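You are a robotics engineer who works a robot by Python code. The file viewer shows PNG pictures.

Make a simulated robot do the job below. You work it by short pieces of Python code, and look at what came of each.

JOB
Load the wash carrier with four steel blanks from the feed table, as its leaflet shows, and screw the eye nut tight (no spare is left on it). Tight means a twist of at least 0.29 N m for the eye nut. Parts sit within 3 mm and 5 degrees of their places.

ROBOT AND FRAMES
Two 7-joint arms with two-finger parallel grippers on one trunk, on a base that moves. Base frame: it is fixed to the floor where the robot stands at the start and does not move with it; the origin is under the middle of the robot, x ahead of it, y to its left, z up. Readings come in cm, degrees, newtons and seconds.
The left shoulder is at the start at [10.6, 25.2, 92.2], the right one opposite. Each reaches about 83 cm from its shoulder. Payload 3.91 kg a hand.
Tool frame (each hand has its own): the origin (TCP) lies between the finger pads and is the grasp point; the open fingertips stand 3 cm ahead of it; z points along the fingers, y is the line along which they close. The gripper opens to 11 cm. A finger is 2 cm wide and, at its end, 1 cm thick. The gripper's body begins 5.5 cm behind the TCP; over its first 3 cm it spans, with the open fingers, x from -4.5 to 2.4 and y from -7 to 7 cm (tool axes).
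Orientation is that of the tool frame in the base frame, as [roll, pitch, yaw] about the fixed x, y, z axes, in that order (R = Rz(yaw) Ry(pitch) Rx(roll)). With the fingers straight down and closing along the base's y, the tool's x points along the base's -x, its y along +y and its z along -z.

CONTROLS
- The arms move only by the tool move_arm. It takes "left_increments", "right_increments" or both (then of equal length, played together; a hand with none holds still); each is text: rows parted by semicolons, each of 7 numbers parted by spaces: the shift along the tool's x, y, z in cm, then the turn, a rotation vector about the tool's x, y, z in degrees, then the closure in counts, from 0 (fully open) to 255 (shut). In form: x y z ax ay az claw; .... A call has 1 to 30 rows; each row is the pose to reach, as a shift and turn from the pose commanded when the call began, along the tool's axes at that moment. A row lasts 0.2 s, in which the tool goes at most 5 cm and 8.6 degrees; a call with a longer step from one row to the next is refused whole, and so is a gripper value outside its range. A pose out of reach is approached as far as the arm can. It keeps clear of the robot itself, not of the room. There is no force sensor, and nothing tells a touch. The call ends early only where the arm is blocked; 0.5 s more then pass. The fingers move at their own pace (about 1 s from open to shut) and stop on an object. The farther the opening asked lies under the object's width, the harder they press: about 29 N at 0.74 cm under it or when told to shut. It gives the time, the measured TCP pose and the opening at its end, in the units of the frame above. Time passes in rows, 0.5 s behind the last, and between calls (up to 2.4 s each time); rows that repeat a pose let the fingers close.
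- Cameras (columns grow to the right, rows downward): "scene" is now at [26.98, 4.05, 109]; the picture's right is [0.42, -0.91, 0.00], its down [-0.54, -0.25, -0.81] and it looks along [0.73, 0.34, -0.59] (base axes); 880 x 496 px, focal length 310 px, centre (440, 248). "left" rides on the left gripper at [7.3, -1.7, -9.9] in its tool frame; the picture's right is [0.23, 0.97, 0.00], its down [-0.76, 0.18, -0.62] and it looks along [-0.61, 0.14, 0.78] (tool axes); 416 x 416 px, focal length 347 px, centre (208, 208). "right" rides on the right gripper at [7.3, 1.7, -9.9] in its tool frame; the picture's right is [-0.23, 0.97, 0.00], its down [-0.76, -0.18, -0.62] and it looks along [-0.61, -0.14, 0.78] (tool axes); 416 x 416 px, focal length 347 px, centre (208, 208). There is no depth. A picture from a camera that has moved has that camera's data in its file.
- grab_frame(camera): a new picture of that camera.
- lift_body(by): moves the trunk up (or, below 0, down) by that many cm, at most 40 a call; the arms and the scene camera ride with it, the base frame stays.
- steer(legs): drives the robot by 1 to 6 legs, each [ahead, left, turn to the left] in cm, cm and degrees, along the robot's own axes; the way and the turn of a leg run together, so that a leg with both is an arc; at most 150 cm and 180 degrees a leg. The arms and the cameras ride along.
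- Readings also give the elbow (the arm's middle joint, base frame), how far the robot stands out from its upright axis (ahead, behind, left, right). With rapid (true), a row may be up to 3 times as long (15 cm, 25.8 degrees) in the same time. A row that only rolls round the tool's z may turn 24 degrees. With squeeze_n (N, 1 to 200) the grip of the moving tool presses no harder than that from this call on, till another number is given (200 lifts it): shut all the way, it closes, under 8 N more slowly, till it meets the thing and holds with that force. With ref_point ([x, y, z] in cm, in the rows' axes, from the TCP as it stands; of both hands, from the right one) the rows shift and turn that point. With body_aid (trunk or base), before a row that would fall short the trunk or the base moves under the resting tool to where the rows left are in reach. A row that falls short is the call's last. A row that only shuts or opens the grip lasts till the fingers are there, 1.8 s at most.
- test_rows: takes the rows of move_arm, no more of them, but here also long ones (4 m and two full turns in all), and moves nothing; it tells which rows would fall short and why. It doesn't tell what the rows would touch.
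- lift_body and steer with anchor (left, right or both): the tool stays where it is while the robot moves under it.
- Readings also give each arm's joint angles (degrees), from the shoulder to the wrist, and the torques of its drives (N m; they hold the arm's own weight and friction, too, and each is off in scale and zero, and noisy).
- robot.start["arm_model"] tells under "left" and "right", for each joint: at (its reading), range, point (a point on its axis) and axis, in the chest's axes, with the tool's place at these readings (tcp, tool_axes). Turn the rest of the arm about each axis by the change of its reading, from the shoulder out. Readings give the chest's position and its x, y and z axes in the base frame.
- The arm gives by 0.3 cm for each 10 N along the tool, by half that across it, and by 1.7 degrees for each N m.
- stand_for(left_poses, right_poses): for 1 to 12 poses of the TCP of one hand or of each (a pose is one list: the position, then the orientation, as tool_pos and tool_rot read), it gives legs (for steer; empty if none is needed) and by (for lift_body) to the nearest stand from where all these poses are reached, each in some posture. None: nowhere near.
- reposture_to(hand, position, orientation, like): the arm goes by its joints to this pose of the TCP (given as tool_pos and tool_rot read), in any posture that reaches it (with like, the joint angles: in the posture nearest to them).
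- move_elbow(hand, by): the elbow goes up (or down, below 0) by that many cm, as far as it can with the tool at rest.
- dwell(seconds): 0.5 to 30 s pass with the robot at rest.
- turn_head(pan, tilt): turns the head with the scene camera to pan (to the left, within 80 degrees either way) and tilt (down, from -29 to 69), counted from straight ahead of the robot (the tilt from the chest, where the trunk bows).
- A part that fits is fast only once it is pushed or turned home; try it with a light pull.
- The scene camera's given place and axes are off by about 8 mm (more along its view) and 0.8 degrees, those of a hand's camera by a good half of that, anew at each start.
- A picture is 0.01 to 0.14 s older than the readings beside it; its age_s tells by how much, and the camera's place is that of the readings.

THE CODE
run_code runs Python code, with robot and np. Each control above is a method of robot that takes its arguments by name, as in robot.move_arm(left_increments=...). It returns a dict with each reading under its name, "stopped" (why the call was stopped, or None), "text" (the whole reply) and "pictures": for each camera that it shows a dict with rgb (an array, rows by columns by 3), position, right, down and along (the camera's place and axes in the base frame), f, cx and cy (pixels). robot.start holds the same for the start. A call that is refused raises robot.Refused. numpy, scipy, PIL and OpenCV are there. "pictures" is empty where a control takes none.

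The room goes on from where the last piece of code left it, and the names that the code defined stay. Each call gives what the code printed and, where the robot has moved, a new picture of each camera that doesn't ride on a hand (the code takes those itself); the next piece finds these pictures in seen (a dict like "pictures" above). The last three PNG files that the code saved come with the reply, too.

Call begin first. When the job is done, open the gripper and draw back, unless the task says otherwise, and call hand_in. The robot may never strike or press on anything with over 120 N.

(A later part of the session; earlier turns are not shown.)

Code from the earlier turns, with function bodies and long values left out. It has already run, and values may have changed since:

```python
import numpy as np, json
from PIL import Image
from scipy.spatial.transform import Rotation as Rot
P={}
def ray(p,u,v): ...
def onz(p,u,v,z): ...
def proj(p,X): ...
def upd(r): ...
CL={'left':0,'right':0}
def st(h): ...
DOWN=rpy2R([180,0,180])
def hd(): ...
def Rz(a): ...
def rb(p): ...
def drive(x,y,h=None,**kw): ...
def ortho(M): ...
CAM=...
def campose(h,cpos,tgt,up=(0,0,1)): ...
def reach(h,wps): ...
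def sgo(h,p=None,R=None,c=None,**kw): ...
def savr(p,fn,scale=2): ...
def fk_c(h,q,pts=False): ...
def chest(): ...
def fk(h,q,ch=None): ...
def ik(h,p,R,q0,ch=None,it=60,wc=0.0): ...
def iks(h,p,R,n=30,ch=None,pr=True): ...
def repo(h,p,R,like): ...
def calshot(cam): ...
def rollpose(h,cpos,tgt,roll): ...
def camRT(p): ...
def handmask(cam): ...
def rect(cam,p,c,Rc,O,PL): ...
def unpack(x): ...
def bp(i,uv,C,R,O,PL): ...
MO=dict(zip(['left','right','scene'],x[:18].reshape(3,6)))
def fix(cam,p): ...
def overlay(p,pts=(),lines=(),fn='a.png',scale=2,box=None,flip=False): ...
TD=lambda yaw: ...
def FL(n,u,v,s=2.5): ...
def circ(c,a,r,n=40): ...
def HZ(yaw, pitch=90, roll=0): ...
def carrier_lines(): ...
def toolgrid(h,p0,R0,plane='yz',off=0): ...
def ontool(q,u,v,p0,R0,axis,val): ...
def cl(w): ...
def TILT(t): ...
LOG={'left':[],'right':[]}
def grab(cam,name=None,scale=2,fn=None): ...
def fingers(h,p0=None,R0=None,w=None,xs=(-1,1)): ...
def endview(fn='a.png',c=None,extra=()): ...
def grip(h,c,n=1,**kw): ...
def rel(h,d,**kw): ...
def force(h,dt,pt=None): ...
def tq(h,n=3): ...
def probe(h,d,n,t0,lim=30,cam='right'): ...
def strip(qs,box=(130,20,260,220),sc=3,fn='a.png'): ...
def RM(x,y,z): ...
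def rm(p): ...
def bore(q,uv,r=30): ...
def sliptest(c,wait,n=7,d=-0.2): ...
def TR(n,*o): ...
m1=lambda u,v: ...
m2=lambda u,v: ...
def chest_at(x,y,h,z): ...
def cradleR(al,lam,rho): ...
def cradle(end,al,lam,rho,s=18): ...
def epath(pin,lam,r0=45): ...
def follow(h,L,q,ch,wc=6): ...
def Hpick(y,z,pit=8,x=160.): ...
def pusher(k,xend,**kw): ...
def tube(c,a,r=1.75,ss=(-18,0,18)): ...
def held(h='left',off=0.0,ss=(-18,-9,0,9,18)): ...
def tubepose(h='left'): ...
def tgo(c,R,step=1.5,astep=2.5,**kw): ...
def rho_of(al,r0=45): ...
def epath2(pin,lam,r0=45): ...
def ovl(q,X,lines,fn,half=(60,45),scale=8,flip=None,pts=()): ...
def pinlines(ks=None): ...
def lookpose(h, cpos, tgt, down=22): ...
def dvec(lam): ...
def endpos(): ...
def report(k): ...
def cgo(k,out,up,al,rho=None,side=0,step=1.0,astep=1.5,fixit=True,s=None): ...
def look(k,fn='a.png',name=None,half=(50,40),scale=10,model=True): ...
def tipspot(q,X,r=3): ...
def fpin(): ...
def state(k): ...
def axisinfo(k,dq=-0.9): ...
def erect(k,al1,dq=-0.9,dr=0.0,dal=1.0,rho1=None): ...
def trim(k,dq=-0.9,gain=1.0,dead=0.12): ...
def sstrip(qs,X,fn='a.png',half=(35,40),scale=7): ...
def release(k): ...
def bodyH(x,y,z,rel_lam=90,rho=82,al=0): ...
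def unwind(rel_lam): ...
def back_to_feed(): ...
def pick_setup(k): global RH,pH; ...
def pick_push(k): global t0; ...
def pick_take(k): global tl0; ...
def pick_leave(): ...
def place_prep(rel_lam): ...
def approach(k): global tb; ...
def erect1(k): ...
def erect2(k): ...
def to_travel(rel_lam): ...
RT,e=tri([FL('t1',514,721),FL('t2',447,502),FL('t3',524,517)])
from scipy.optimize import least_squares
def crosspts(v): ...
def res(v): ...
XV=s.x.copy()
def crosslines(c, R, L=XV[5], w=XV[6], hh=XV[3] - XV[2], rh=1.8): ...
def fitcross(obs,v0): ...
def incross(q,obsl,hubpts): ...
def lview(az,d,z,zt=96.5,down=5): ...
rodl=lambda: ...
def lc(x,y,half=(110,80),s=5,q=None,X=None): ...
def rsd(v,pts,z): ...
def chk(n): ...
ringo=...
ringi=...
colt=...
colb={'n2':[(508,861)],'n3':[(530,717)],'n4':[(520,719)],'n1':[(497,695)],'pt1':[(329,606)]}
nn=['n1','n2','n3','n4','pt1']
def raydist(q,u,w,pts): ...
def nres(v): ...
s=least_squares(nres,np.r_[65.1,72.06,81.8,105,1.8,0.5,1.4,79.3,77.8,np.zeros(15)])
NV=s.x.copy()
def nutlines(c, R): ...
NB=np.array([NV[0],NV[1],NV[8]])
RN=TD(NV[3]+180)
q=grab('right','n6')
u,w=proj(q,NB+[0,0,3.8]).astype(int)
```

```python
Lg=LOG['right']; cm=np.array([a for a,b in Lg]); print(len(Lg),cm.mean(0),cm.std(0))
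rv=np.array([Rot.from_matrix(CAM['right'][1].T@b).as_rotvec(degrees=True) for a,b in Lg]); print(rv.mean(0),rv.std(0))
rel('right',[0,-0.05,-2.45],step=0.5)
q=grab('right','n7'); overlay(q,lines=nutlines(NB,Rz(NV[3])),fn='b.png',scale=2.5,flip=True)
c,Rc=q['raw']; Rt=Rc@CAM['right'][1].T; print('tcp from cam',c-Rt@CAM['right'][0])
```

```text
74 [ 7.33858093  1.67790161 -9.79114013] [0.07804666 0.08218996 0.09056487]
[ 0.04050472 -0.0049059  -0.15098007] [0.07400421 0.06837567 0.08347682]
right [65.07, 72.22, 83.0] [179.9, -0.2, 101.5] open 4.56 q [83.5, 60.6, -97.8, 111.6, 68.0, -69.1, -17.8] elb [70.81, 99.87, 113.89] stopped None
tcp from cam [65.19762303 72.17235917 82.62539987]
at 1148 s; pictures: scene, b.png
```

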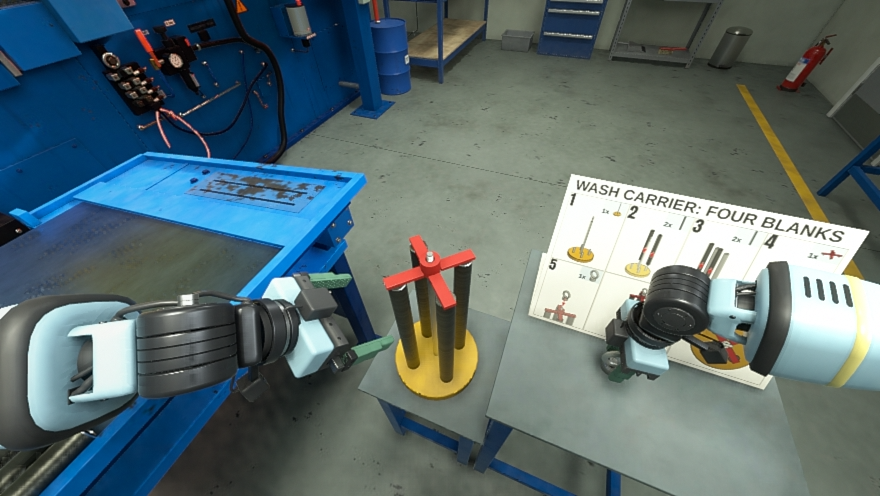

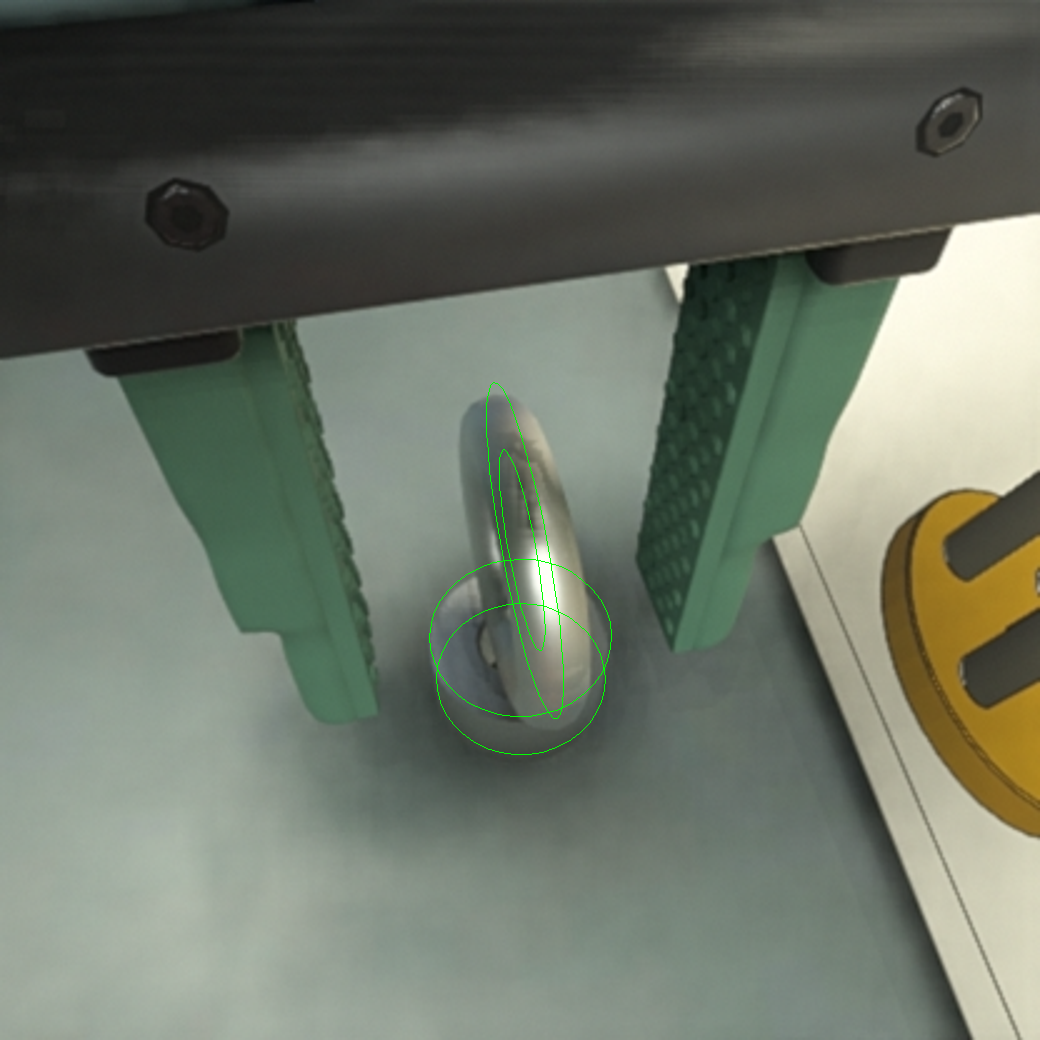

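```python
def toolcam(q,h='right'):
    Lg=LOG[h]; c=np.mean([a for a,b in Lg],0); Rc=Rot.from_matrix([b for a,b in Lg]).mean().as_matrix(); mo=MO[h]
    c=c+Rc@mo[:3]; Rc=Rc@Rot.from_rotvec(np.radians(mo[3:])).as_matrix()
    t=dict(q); t.update(position=c,right=Rc[:,0],down=Rc[:,1],along=Rc[:,2]); return t
FLIP=np.diag([1.,-1,-1])
def nuttool(q,ring,ct=(),cb=(),z0=None,sz=0.1):
    t=toolcam(q); hr=NV[2]-NV[8]; hc=NV[7]-NV[8]
    def res(v):
        c=v[:3]; R=Rz(v[3]); out=[]
        rg=circ(c,R[:,1],NV[4],720)
        for u,w in ring: out.append((raydist(t,u,w,rg)-NV[5])/0.03)
        for u,w in ct: out.append((np.linalg.norm((onz(t,*FL('',u,w)[1:],c[2]+hr-hc)-c)[:2])-NV[6])/0.04)
        for u,w in cb: out.append((np.linalg.norm((onz(t,*FL('',u,w)[1:],c[2]+hr)-c)[:2])-NV[6])/0.04)
        if z0 is not None: out.append((c[2]-z0)/sz)
        return np.array(out)
    s=least_squares(res,[0.01,0.01,z0 or 1,0.1]); print(s.x.round(2),s.fun.round(1)); return s.x
v=nuttool(P['n7'],[(500,394),(553,730),(459,445),(591,650),(566,500),(488,600)],[(431,640)],[(520,755)],z0=0.95)
t=toolcam(P['n7'])
overlay(t,lines=nutlines(v[:3]+[0,0,NV[2]-NV[8]],Rz(v[3])@FLIP)+fingers('right',np.zeros(3),np.eye(3)),fn='a.png',scale=2.5,flip=True);
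```

```text
[-0.05 -0.1   1.06 -0.17] [-0.5  1.9  1.4 -0.2 -1.1 -2.4 -0.2 -2.4  1.1]
at 1148 s; pictures: a.png
```

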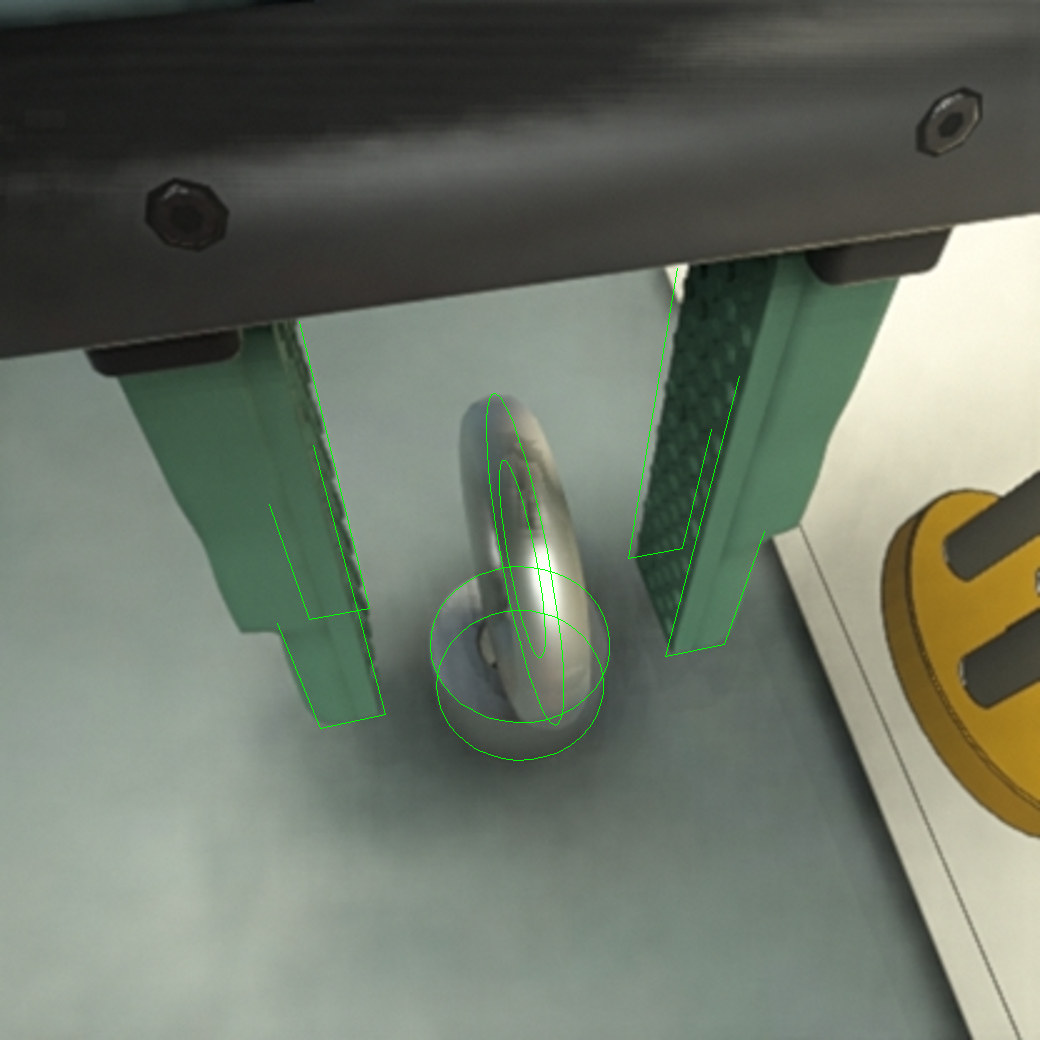

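```python
def trow(h,rows,**kw):
    r=upd(robot.move_arm(**{h+'_increments':'; '.join(' '.join('%.4f'%a for a in row[:6])+' %d'%row[6] for row in rows)},**kw)); CL[h]=int(rows[-1][6]); st(h); return r
trow('right',[[-0.05,-0.1,0.1,0,0,0,cl(w)] for w in (3.5,2.5,2.0,1.6,1.3,1.1,0.9)])
grip('right',255,3)
q=grab('right','n8'); savr(q,'a.png',2.5)
rel('right',[0,0,2],step=0.5)
q=grab('right','n9'); savr(q,'b.png',2.5)
```

```text
right [65.12, 71.89, 82.8] [179.9, -0.2, 101.5] open 0.99 q [83.4, 60.3, -97.7, 111.3, 68.0, -69.0, -17.8] elb [71.11, 99.79, 113.8] stopped None
right [65.12, 71.89, 82.8] [179.9, -0.2, 101.5] open 0.95 q [83.4, 60.3, -97.7, 111.3, 67.9, -69.0, -17.7] elb [71.11, 99.79, 113.8] stopped None
right [65.01, 71.97, 84.93] [179.9, -0.1, 101.5] open 0.95 q [85.1, 61.6, -96.5, 113.4, 69.6, -71.4, -17.9] elb [70.77, 100.01, 114.75] stopped None
at 1152 s; pictures: scene, a.png, b.png
```

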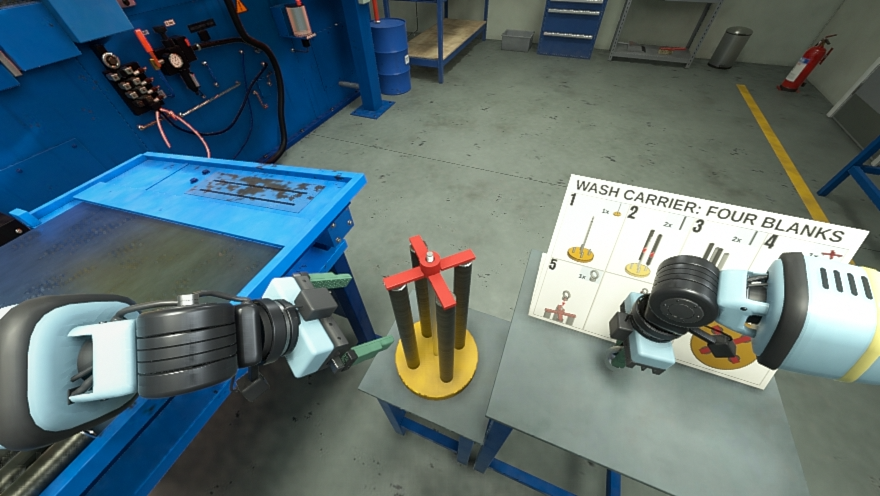

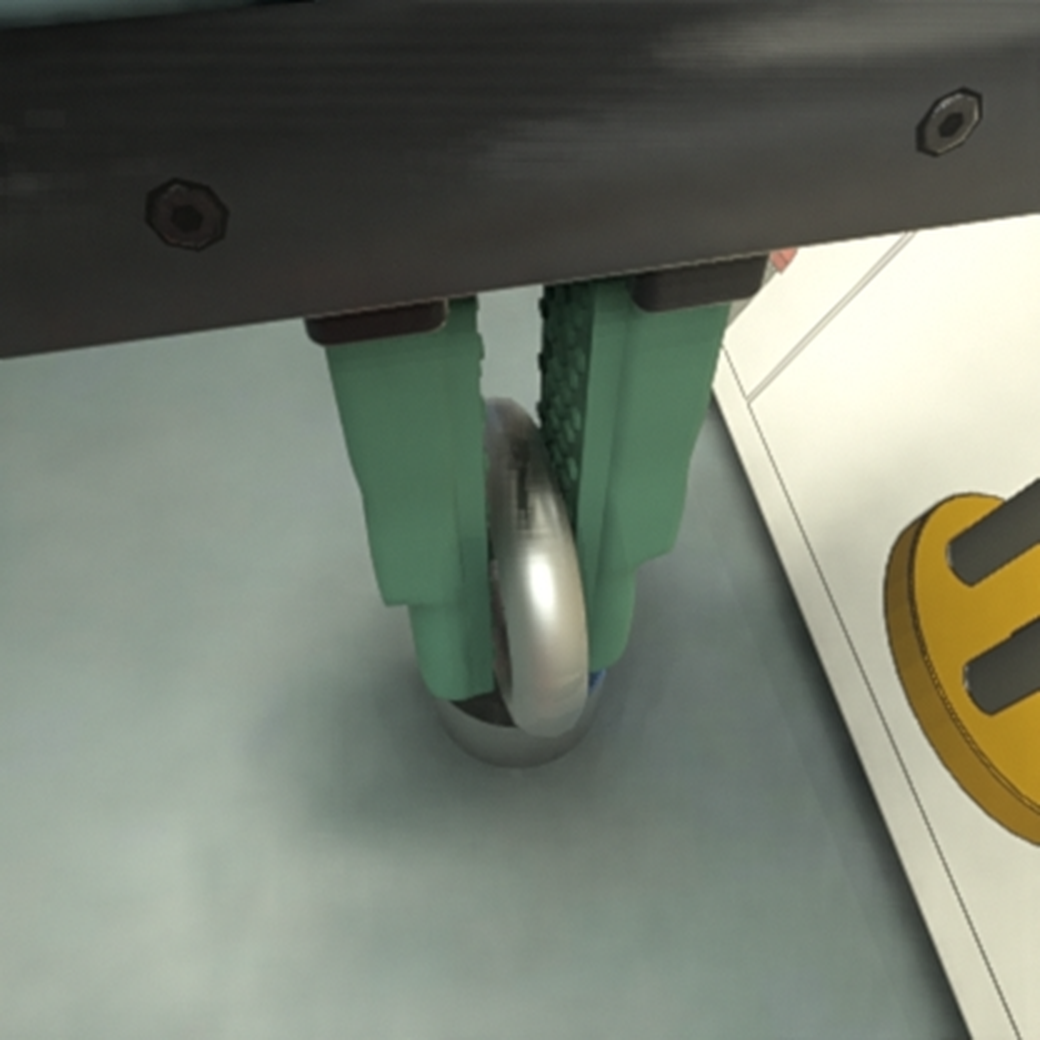

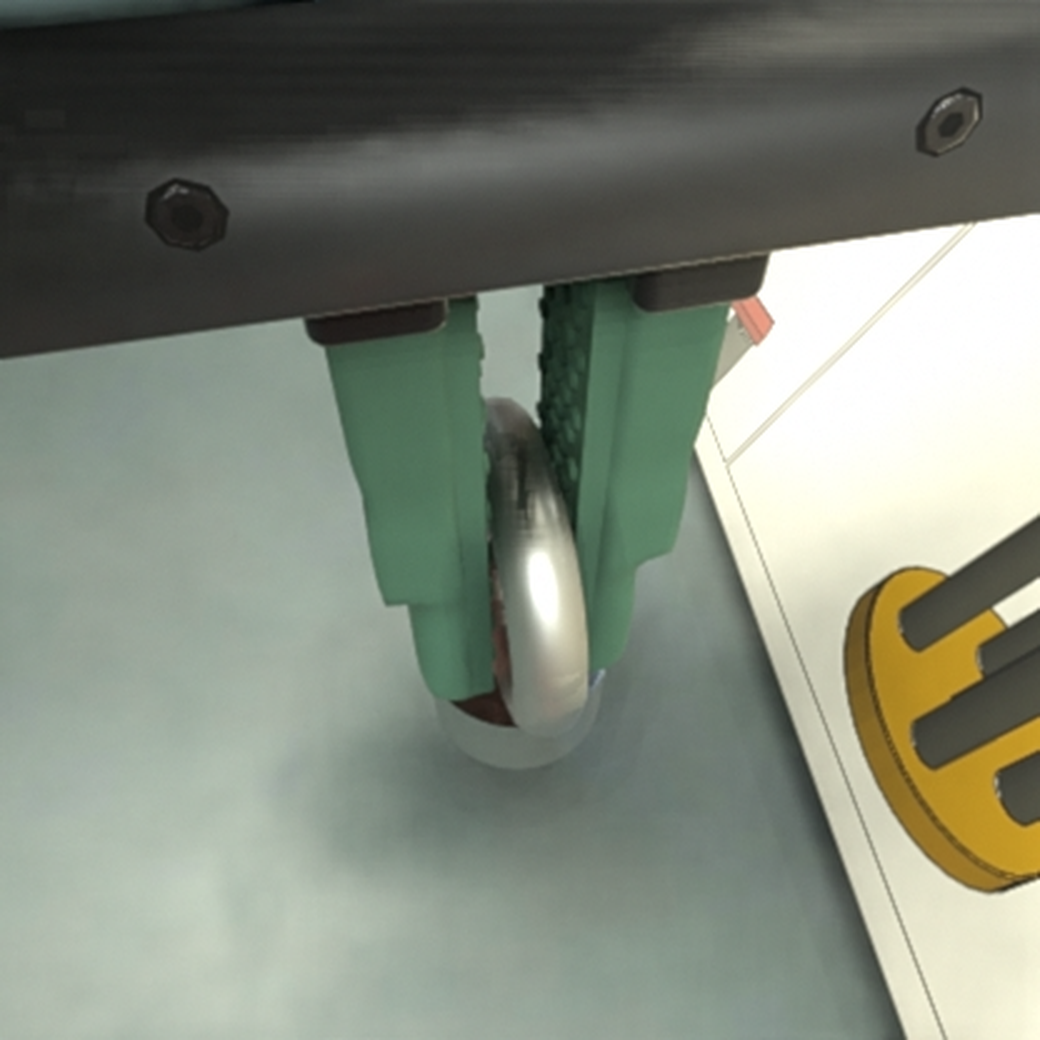

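```python
sgo('right',np.array([67,71,93]),RN,step=2)
sgo('right',np.array([69,60,105]),TD(270),step=2.5)
sgo('right',np.array([70.45,36.88,107]),TD(255),step=2.5)
sgo('right',np.array([70.45,36.88,104.0]),TD(255),step=1)
q=grab('right','m1'); overlay(q,lines=rodl(),fn='b.png',scale=2.5,flip=True)
q=grab('left','k1'); ovl(q,RT+[0,0,2],[],'a.png',half=(60,70),scale=7);
```

```text
right [67.02, 71.18, 92.75] [179.9, -0.2, 101.5] open 0.95 q [93.0, 64.3, -92.8, 123.2, 76.6, -80.8, -13.6] elb [71.02, 101.4, 117.54] stopped None
right [69.1, 59.95, 105.12] [-179.9, 0.1, 89.9] open 0.95 q [106.9, 45.3, -85.6, 118.1, 92.1, -93.9, 10.7] elb [66.21, 90.53, 122.0] stopped None
right [70.54, 37.07, 107.12] [-180.0, 0.0, 75.3] open 0.95 q [109.5, 4.8, -86.1, 74.1, 91.4, -94.7, 22.0] elb [69.88, 67.81, 123.62] stopped None
right [70.41, 36.64, 104.08] [-180.0, 0.1, 74.9] open 0.95 q [106.6, 4.3, -87.4, 73.6, 89.0, -92.4, 22.2] elb [69.58, 67.25, 121.84] stopped None
at 1159 s; pictures: scene, b.png, a.png
```

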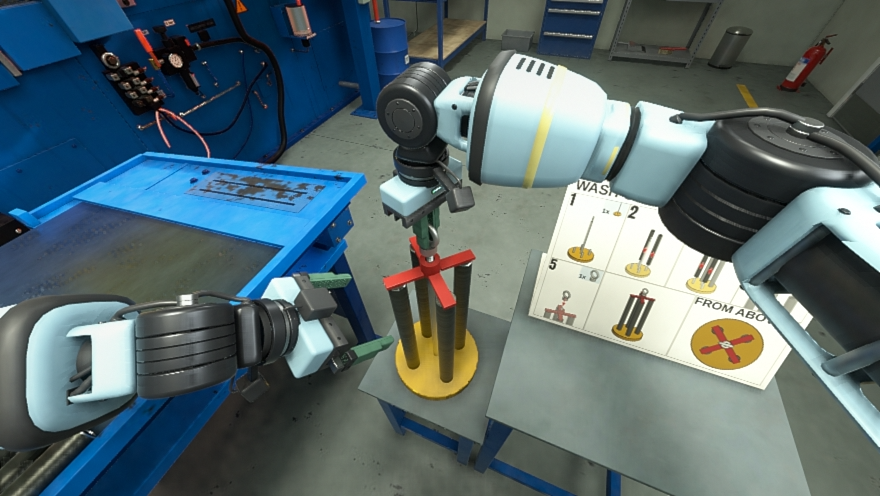

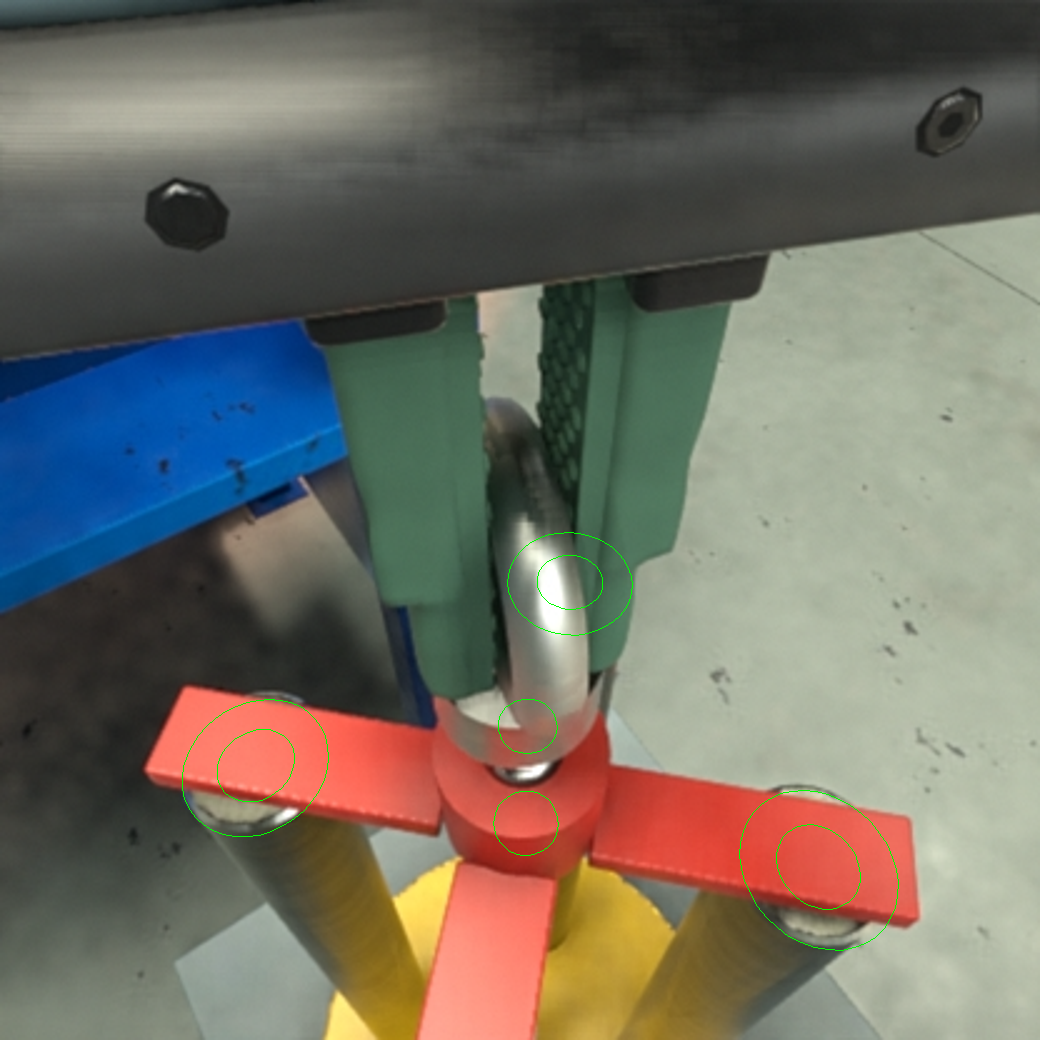

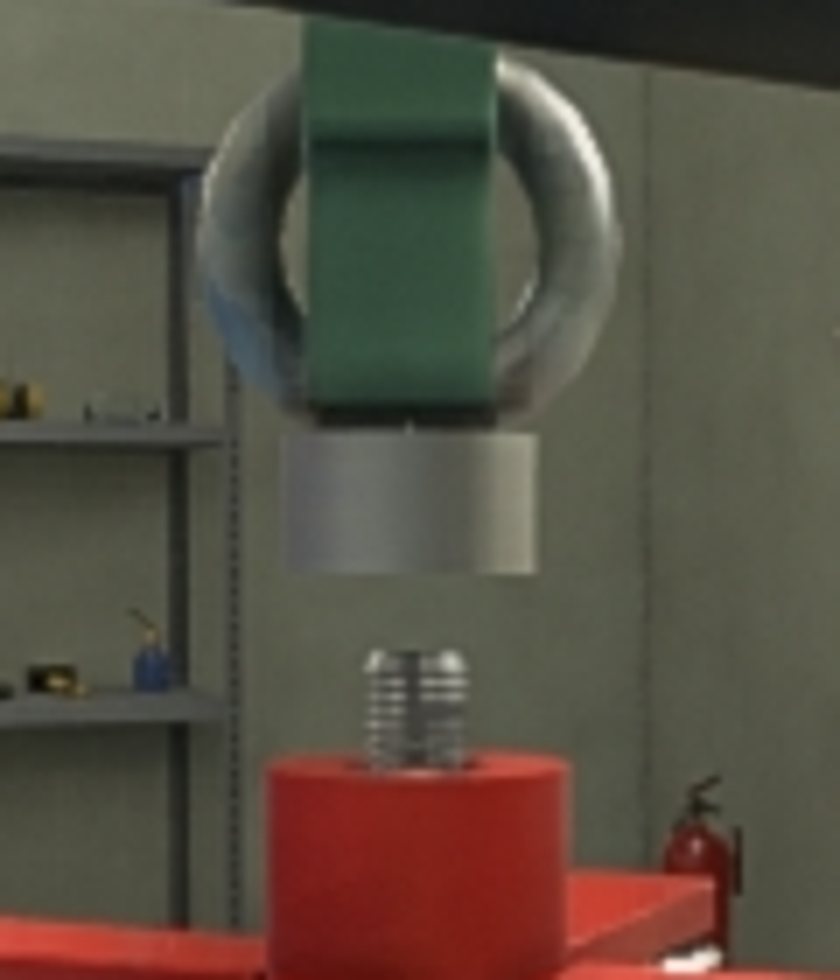

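```python
def crosstool(q,obsl,hubpts,yaw0,z0):
    t=toolcam(q); pts=crosspts([0,0,XV[2]-XV[3],0,0,XV[5],XV[6]])
    def mk(v): return v[:3],DOWN.T@Rz(v[3])
    def res(v):
        c,Rc=mk(v); r=[]
        for k,(u,w) in obsl: r+=list(proj(t,c+Rc@pts[k])-np.array(FL('',u,w)[1:]))
        cs=np.array([proj(t,x) for x in circ(c,Rc[:,2],1.8,720)])
        for u,w in hubpts: r.append(np.min(np.linalg.norm(cs-np.array(FL('',u,w)[1:]),axis=1)))
        return np.r_[r,(v[2]-z0)/0.15]
    s=least_squares(res,[0.01,0.01,z0,yaw0]); print(s.x.round(2),s.fun.round(1)); return s.x
vc=crosstool(P['m1'],[('L1',(184,687)),('L2',(146,767)),('R1',(909,816)),('R2',(919,918))],[(433,750),(610,745),(522,838)],-23.4,104.0-96.9)
vn=nuttool(P['m1'],[(500,398),(553,738),(588,660),(566,505)],[(452,700)],[(520,767)],z0=0.95)
def spin(ang,dz=0,c=None,stepdeg=20,ref=None,**kw):
    c=CL['right'] if c is None else c; n=int(np.ceil(abs(ang)/stepdeg))
    rows=[[0,0,dz*(i+1)/n,0,0,ang*(i+1)/n,c] for i in range(n)]
    if ref is not None: kw['ref_point']=[float(a) for a in ref]
    return trow('right',rows,**kw)
ims=[]
for i in range(2):
    spin(-90)
    q=grab('left','k%d'%(2+i)); ims.append(ovl(q,RT+[0,0,2],[],None,half=(50,70),scale=7))
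    grab('right','m%d'%(2+i))
im=Image.new('RGB',(1400,980)); im.paste(ims[0],(0,0)); im.paste(ims[1],(700,0)); im.save('a.png')
savr(P['m2'],'b.png',2.5); savr(P['m3'],'c.png',2.5)
```

```text
[  0.13  -0.08   7.27 -23.79] [-0.  -0.   0.3 -0.3 -0.6 -0.7 -0.2  0.4  0.3  0.1  0.8  1.1]
[ 0.13 -0.08  1.    2.38] [-0.1  0.9  0.2 -0.9 -0.8 -0.7  0.5]
right [70.46, 36.68, 104.09] [-179.7, 0.3, 165.0] open 0.95 q [107.1, 4.7, -87.9, 73.9, 89.7, -91.7, -67.8] elb [69.68, 67.77, 122.39] stopped None
right [70.46, 36.68, 104.14] [-179.9, -0.5, -105.3] open 0.95 q [106.7, 4.8, -87.8, 74.0, 89.4, -91.6, -157.6] elb [69.59, 67.78, 122.0] stopped None
at 1162 s; pictures: scene, a.png, b.png, c.png
```

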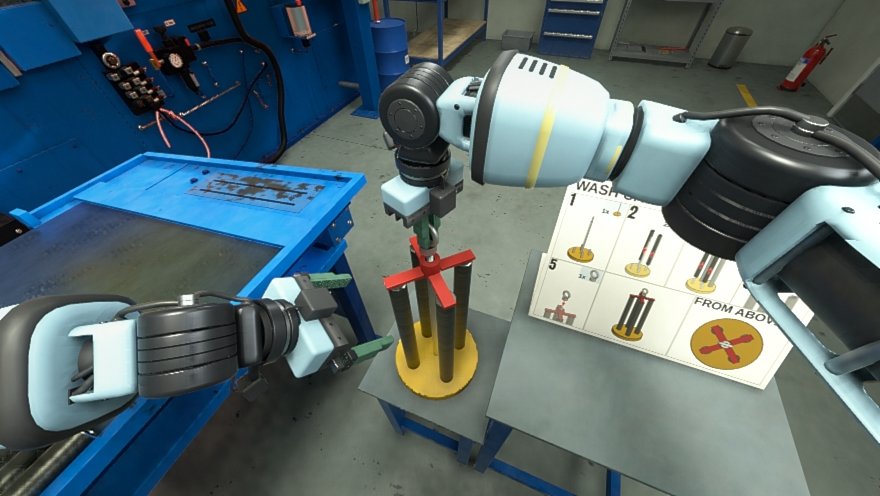

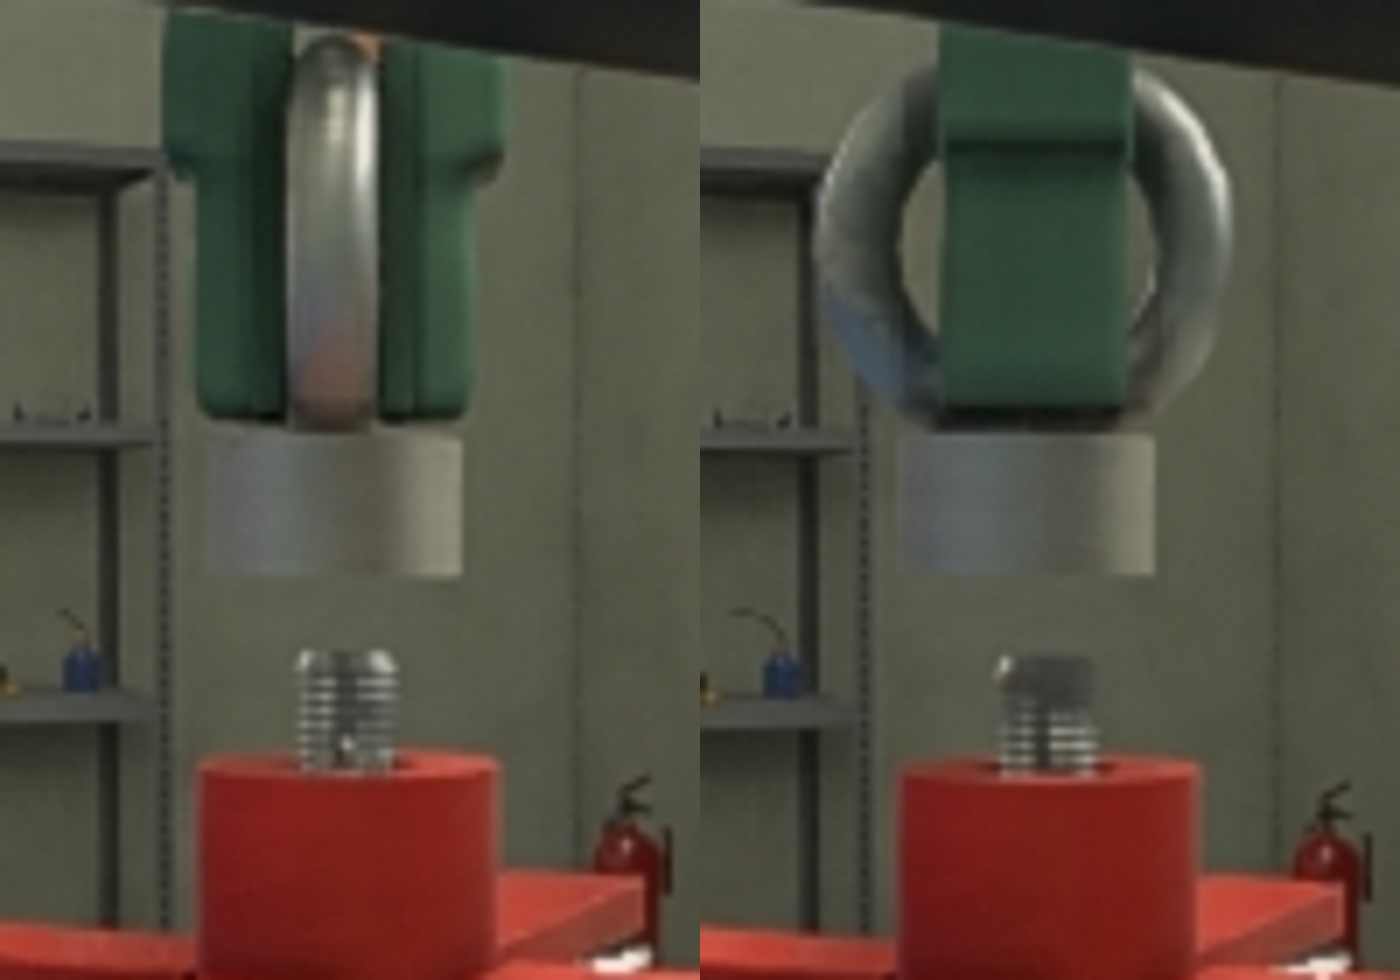

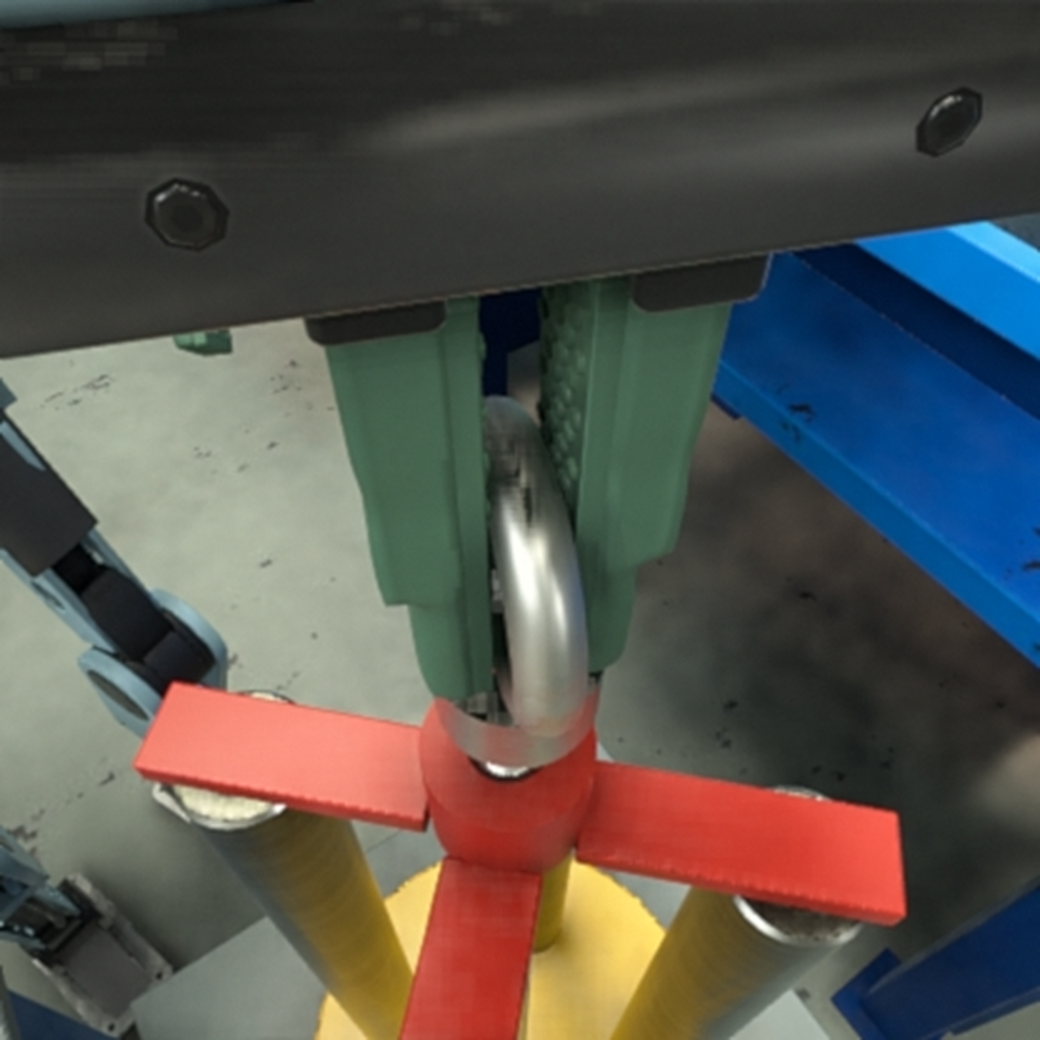

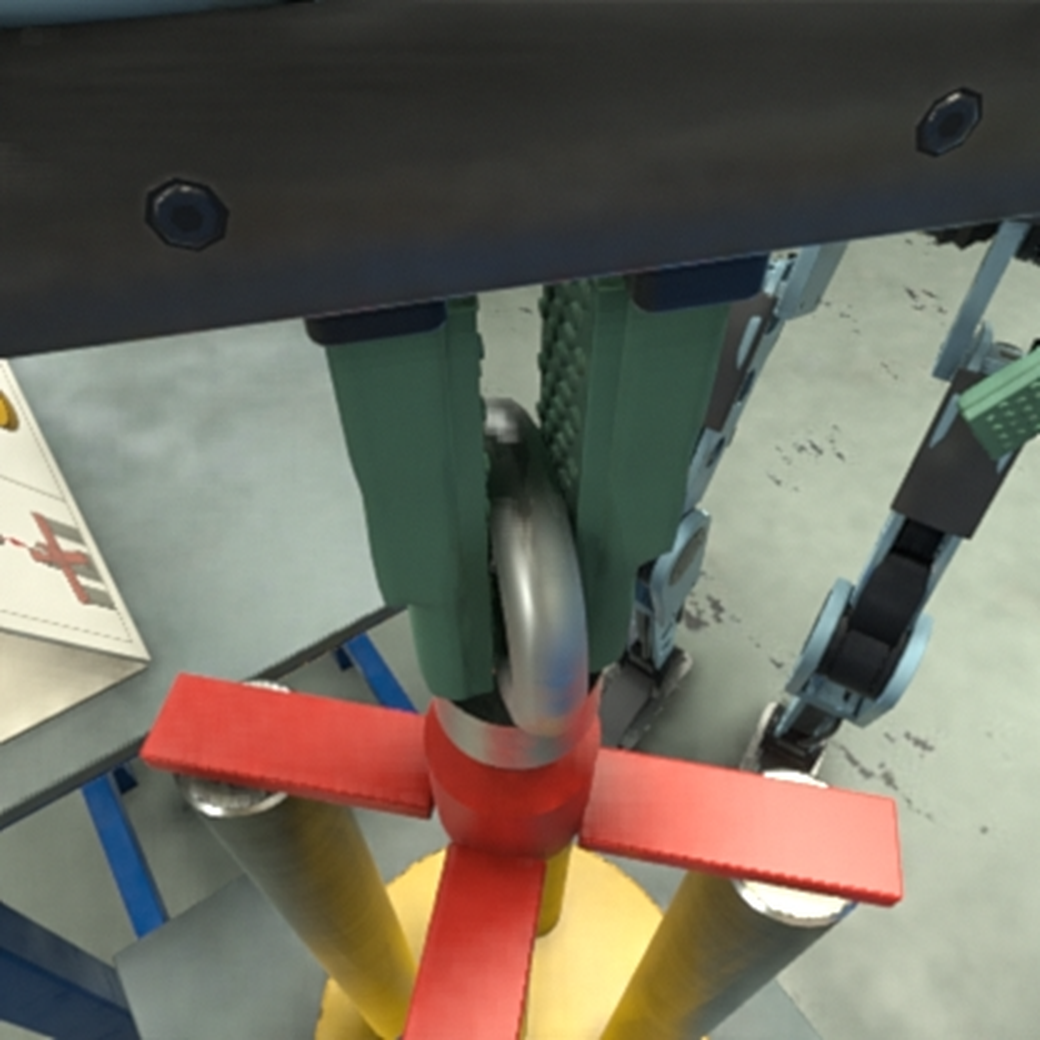

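```python
vc2=crosstool(P['m2'],[('L1',(173,684)),('L2',(135,763)),('R1',(896,812)),('R2',(905,916))],[(420,748),(596,742)],-23.8,7.25)
vc3=crosstool(P['m3'],[('L1',(181,675)),('L2',(142,753)),('R1',(894,799)),('R2',(902,899))],[(425,738),(601,730)],-23.8,7.25)
A=[];b=[]
for vv,yaw in [(vc,255),(vc2,345),(vc3,75)]:
    Rt=TD(yaw); A.append(np.c_[np.eye(2),Rt.T[:2,:2]]); b.append(vv[:2])
sol=np.linalg.lstsq(np.vstack(A),np.concatenate(b),rcond=None); print('axis in cam-tool, rod-axis in world',sol[0].round(3),sol[1])
```

```text
[ -0.02   0.17   7.27 -23.88] [-0.4  0.2  0.2 -0.3 -0.4 -1.   0.   1.1  0.5  0.1  0.2]
[ -0.31   0.02   7.36 -23.69] [ 0.1  0.2 -0.2 -0.1 -0.5 -0.7 -0.5  0.8  0.3  0.9  0.7]
axis in cam-tool, rod-axis in world [-0.083 -0.031  0.001  0.221] [0.00034414]
at 1162 s; pictures: none, as the robot has not moved
```

```python
rel('right',[0.02,0.22,-0.65],step=0.25)
T0=tq('right',4); print(T0)
def look(n,fn='a.png'):
    q=grab('left',n); return ovl(q,RT+[0,0,1.5],[],fn,half=(50,60),scale=8)
look('k4'); q=grab('right','m4'); savr(q,'b.png',2.5)
```

```text
right [70.45, 36.96, 103.42] [-179.9, -0.5, -105.4] open 0.95 q [106.1, 5.2, -88.1, 74.7, 88.9, -91.2, -157.3] elb [69.69, 68.09, 121.45] stopped None
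[18.7375 -0.16    5.605  -0.165   0.      0.06    0.0375]
at 1165 s; pictures: scene, a.png, b.png
```

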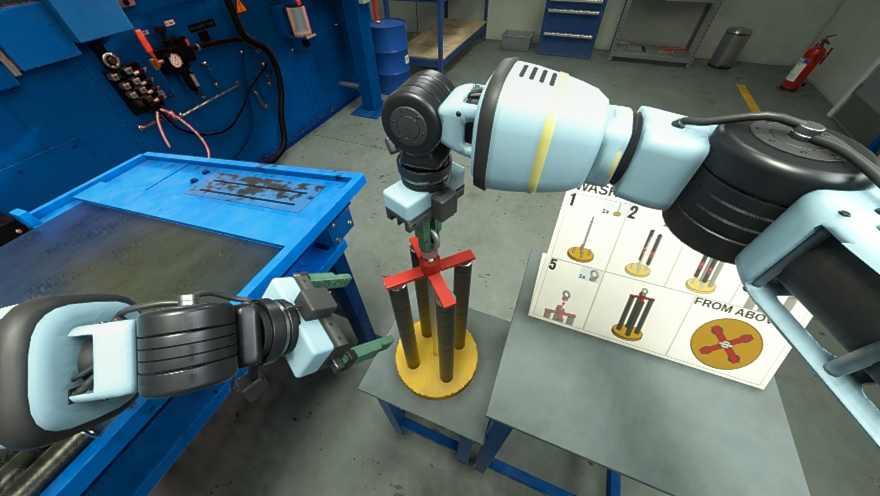

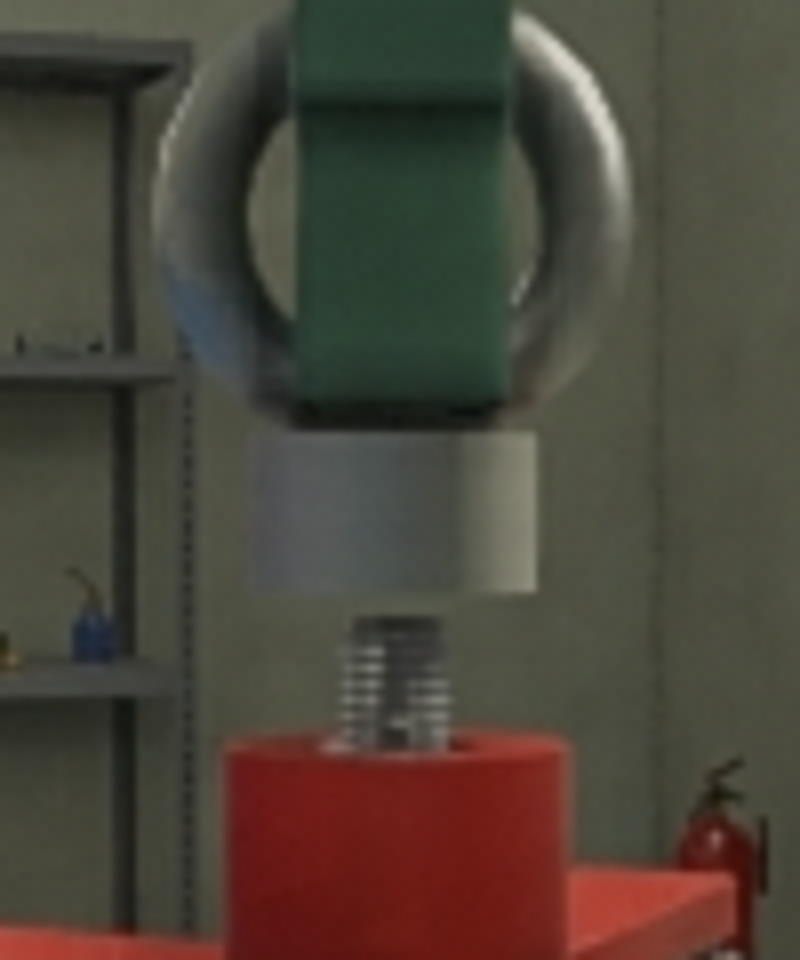

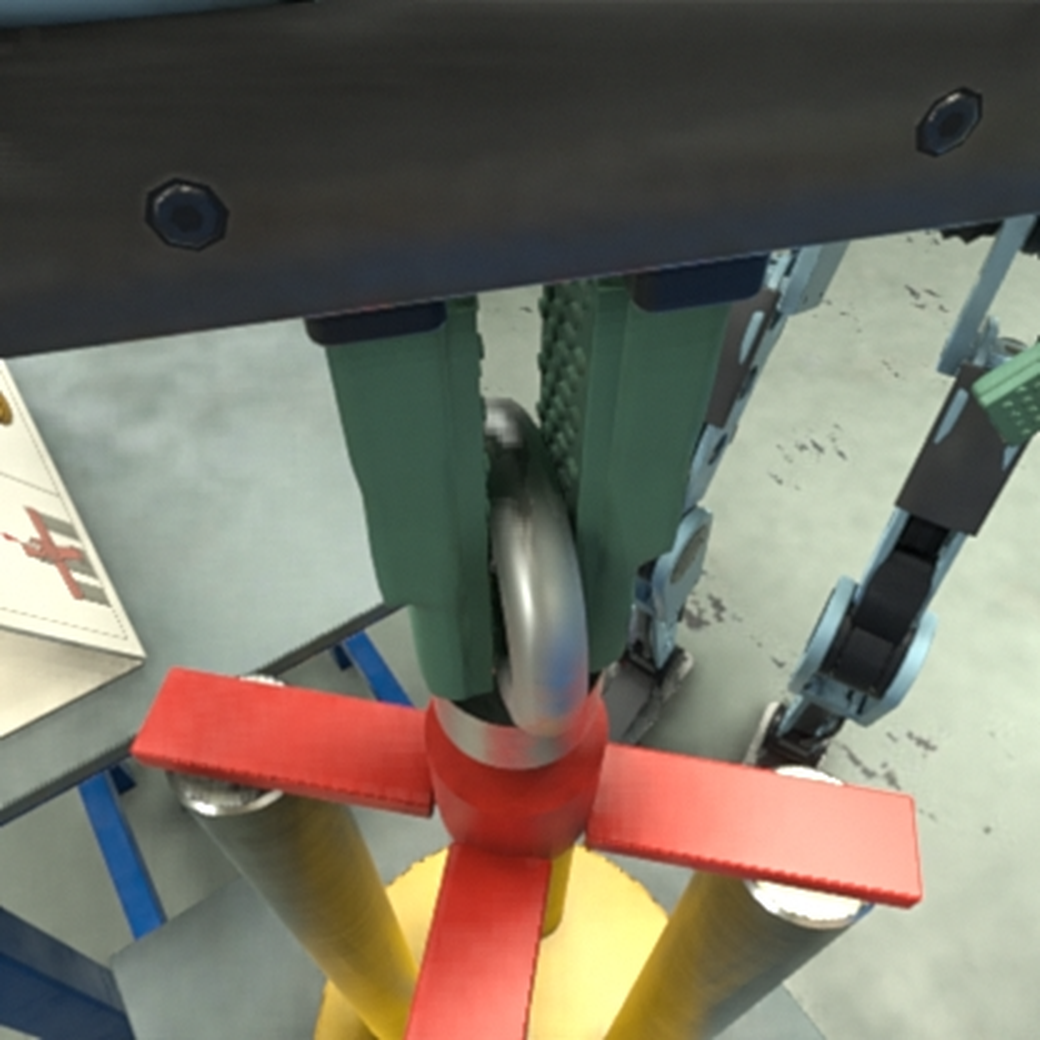

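```python
ZC=0
for dz in [0.3,0.15,0.15,0.15,0.15,0.15,0.2,0.2]:
    trow('right',[[0,0,dz/2,0,0,0,255],[0,0,dz,0,0,0,255]]); ZC+=dz
    T=tq('right',2); F=force('right',T-T0); print(round(ZC,2),(T-T0).round(2),F.round(1))
    if F[2]>3.5: break
look('k5');
```

```text
right [70.4, 37.06, 103.13] [-179.9, -0.7, -105.4] open 0.95 q [105.8, 5.2, -88.2, 74.6, 88.7, -91.0, -157.4] elb [69.27, 68.27, 121.16] stopped None
0.3 [ 0.01  0.01 -0.14  0.02  0.   -0.01 -0.02] [ 0.  -0.1  0.1]
right [70.47, 37.06, 102.96] [-179.9, -0.6, -105.3] open 0.95 q [105.7, 5.2, -88.2, 74.6, 88.5, -90.8, -157.4] elb [69.27, 68.27, 121.16] stopped None
0.45 [ 0.07  0.04 -0.1   0.17 -0.01  0.   -0.01] [-0.  -0.1 -0. ]
right [70.47, 36.98, 102.89] [-179.8, -0.4, -105.4] open 0.95 q [105.5, 5.2, -88.3, 74.5, 88.4, -90.7, -157.4] elb [69.41, 68.16, 121.37] stopped None
0.6 [ 0.12 -0.04 -0.02  0.12 -0.02  0.06 -0.01] [ 0.   0.3 -0.1]
right [70.44, 37.02, 102.57] [-180.0, -0.5, -105.5] open 0.95 q [105.4, 5.2, -88.4, 74.7, 88.3, -90.6, -157.3] elb [69.61, 67.95, 121.21] stopped None
0.75 [ 0.21 -0.5   0.03  0.04  0.04  0.14 -0.01] [-0.3  0.7 -0.2]
right [70.35, 36.9, 102.69] [-179.9, -0.5, -105.3] open 0.95 q [105.3, 5.2, -88.4, 74.7, 88.2, -90.6, -157.3] elb [69.35, 67.97, 120.83] stopped None
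0.9 [ 0.39 -0.22  0.19 -0.01  0.02  0.1  -0.01] [-0.1  0.5 -0.6]
right [70.49, 36.98, 102.4] [180.0, -0.4, -105.3] open 0.95 q [105.2, 5.1, -88.5, 74.5, 88.1, -90.6, -157.4] elb [69.6, 68.18, 121.14] stopped None
1.05 [-1.3  -0.66 -0.54  0.32  0.1   0.73  0.03] [-0.4  3.3  3.3]
right [70.49, 36.98, 102.4] [180.0, -0.4, -105.3] open 0.95 q [105.2, 5.0, -88.5, 74.3, 88.1, -90.6, -157.5] elb [69.6, 68.18, 121.14] stopped None
1.25 [-3.01 -0.8  -1.33  0.36  0.08  0.85  0.05] [-0.5  4.   6.8]
at 1176 s; pictures: scene, a.png
```

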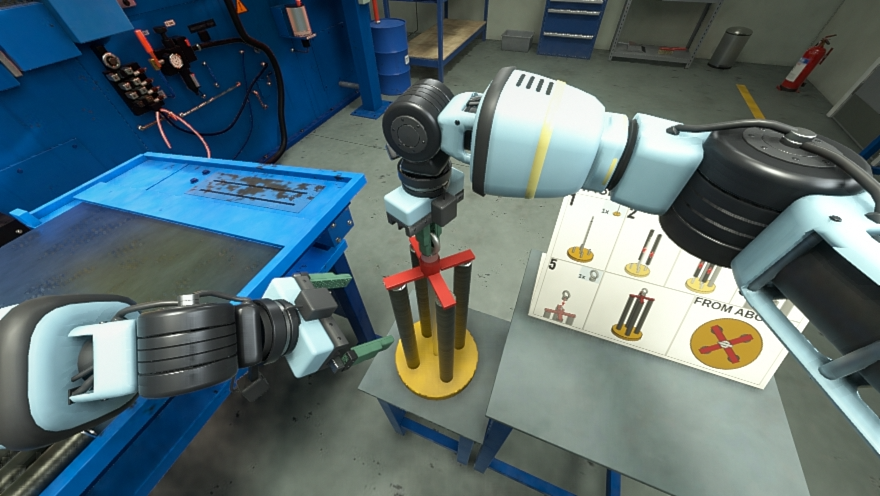

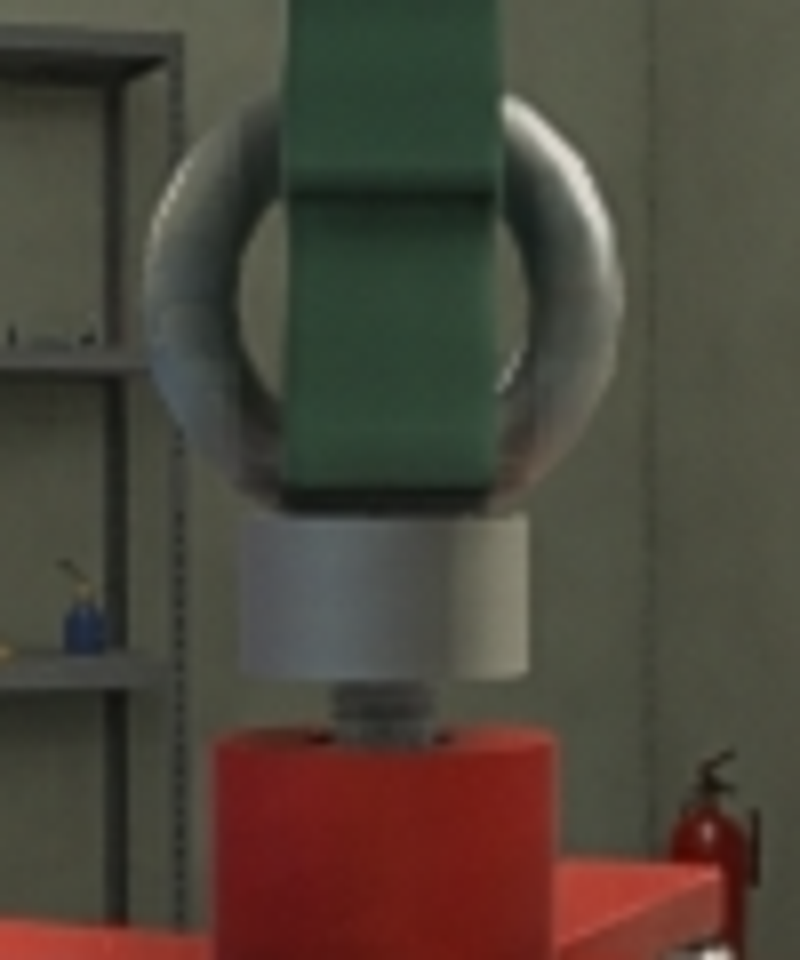

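```python
def gap(q):
    # rows of the collar's lower edge and the hub's upper edge in the side view (cm)
    im=np.array(ovl(q,RT+[0,0,0],[],None,half=(30,40),scale=8)).astype(float)
    return im
ims=[]
for i in range(4):
    spin(80,0.02,stepdeg=10,ref=(0.08,0,0))
    T=tq('right',2); F=force('right',T-T0); print((T-T0).round(2),F.round(1))
    q=grab('left','s%d'%i); ims.append(ovl(q,RT+[0,0,0.5],[],None,half=(25,45),scale=8))
    if abs(T[6]-T0[6])>0.25: break
def strip(ims,fn):
    im=Image.new('RGB',(sum(i.width for i in ims),ims[0].height)); x=0
    for i in ims: im.paste(i,(x,0)); x+=i.width
    im.save(fn)
strip(ims,'a.png')
```

```text
right [70.52, 36.87, 102.52] [-180.0, -0.4, 175.0] open 0.95 q [104.6, 4.7, -87.8, 74.3, 87.2, -91.3, -77.6] elb [69.51, 67.88, 120.8] stopped None
[-2.96 -0.28 -1.44  0.1   0.15  0.32  0.09] [-0.6  1.4  6. ]
right [70.37, 36.75, 102.42] [-180.0, -0.2, 95.1] open 0.95 q [104.4, 4.4, -87.6, 73.3, 87.3, -91.7, 1.6] elb [69.7, 67.8, 120.9] stopped None
[-3.59 -0.35 -1.61  0.46  0.31  0.27  0.06] [-1.4  0.9  6.8]
right [70.32, 36.89, 102.35] [179.9, -0.2, 14.8] open 0.95 q [103.5, 4.6, -86.0, 73.6, 86.0, -92.6, 81.9] elb [69.75, 67.84, 120.37] stopped None
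[-2.86 -1.01 -1.21  1.    0.24  0.75 -0.  ] [-1.5  3.3  6. ]
right [70.38, 36.95, 102.24] [180.0, -0.2, -65.0] open 0.95 q [102.0, 4.7, -84.0, 74.1, 84.0, -93.9, 161.8] elb [69.73, 67.89, 119.44] stopped None
[-2.95 -1.05 -1.24  0.75  0.25  0.73  0.07] [-1.5  3.2  6.1]
at 1188 s; pictures: scene, a.png
```

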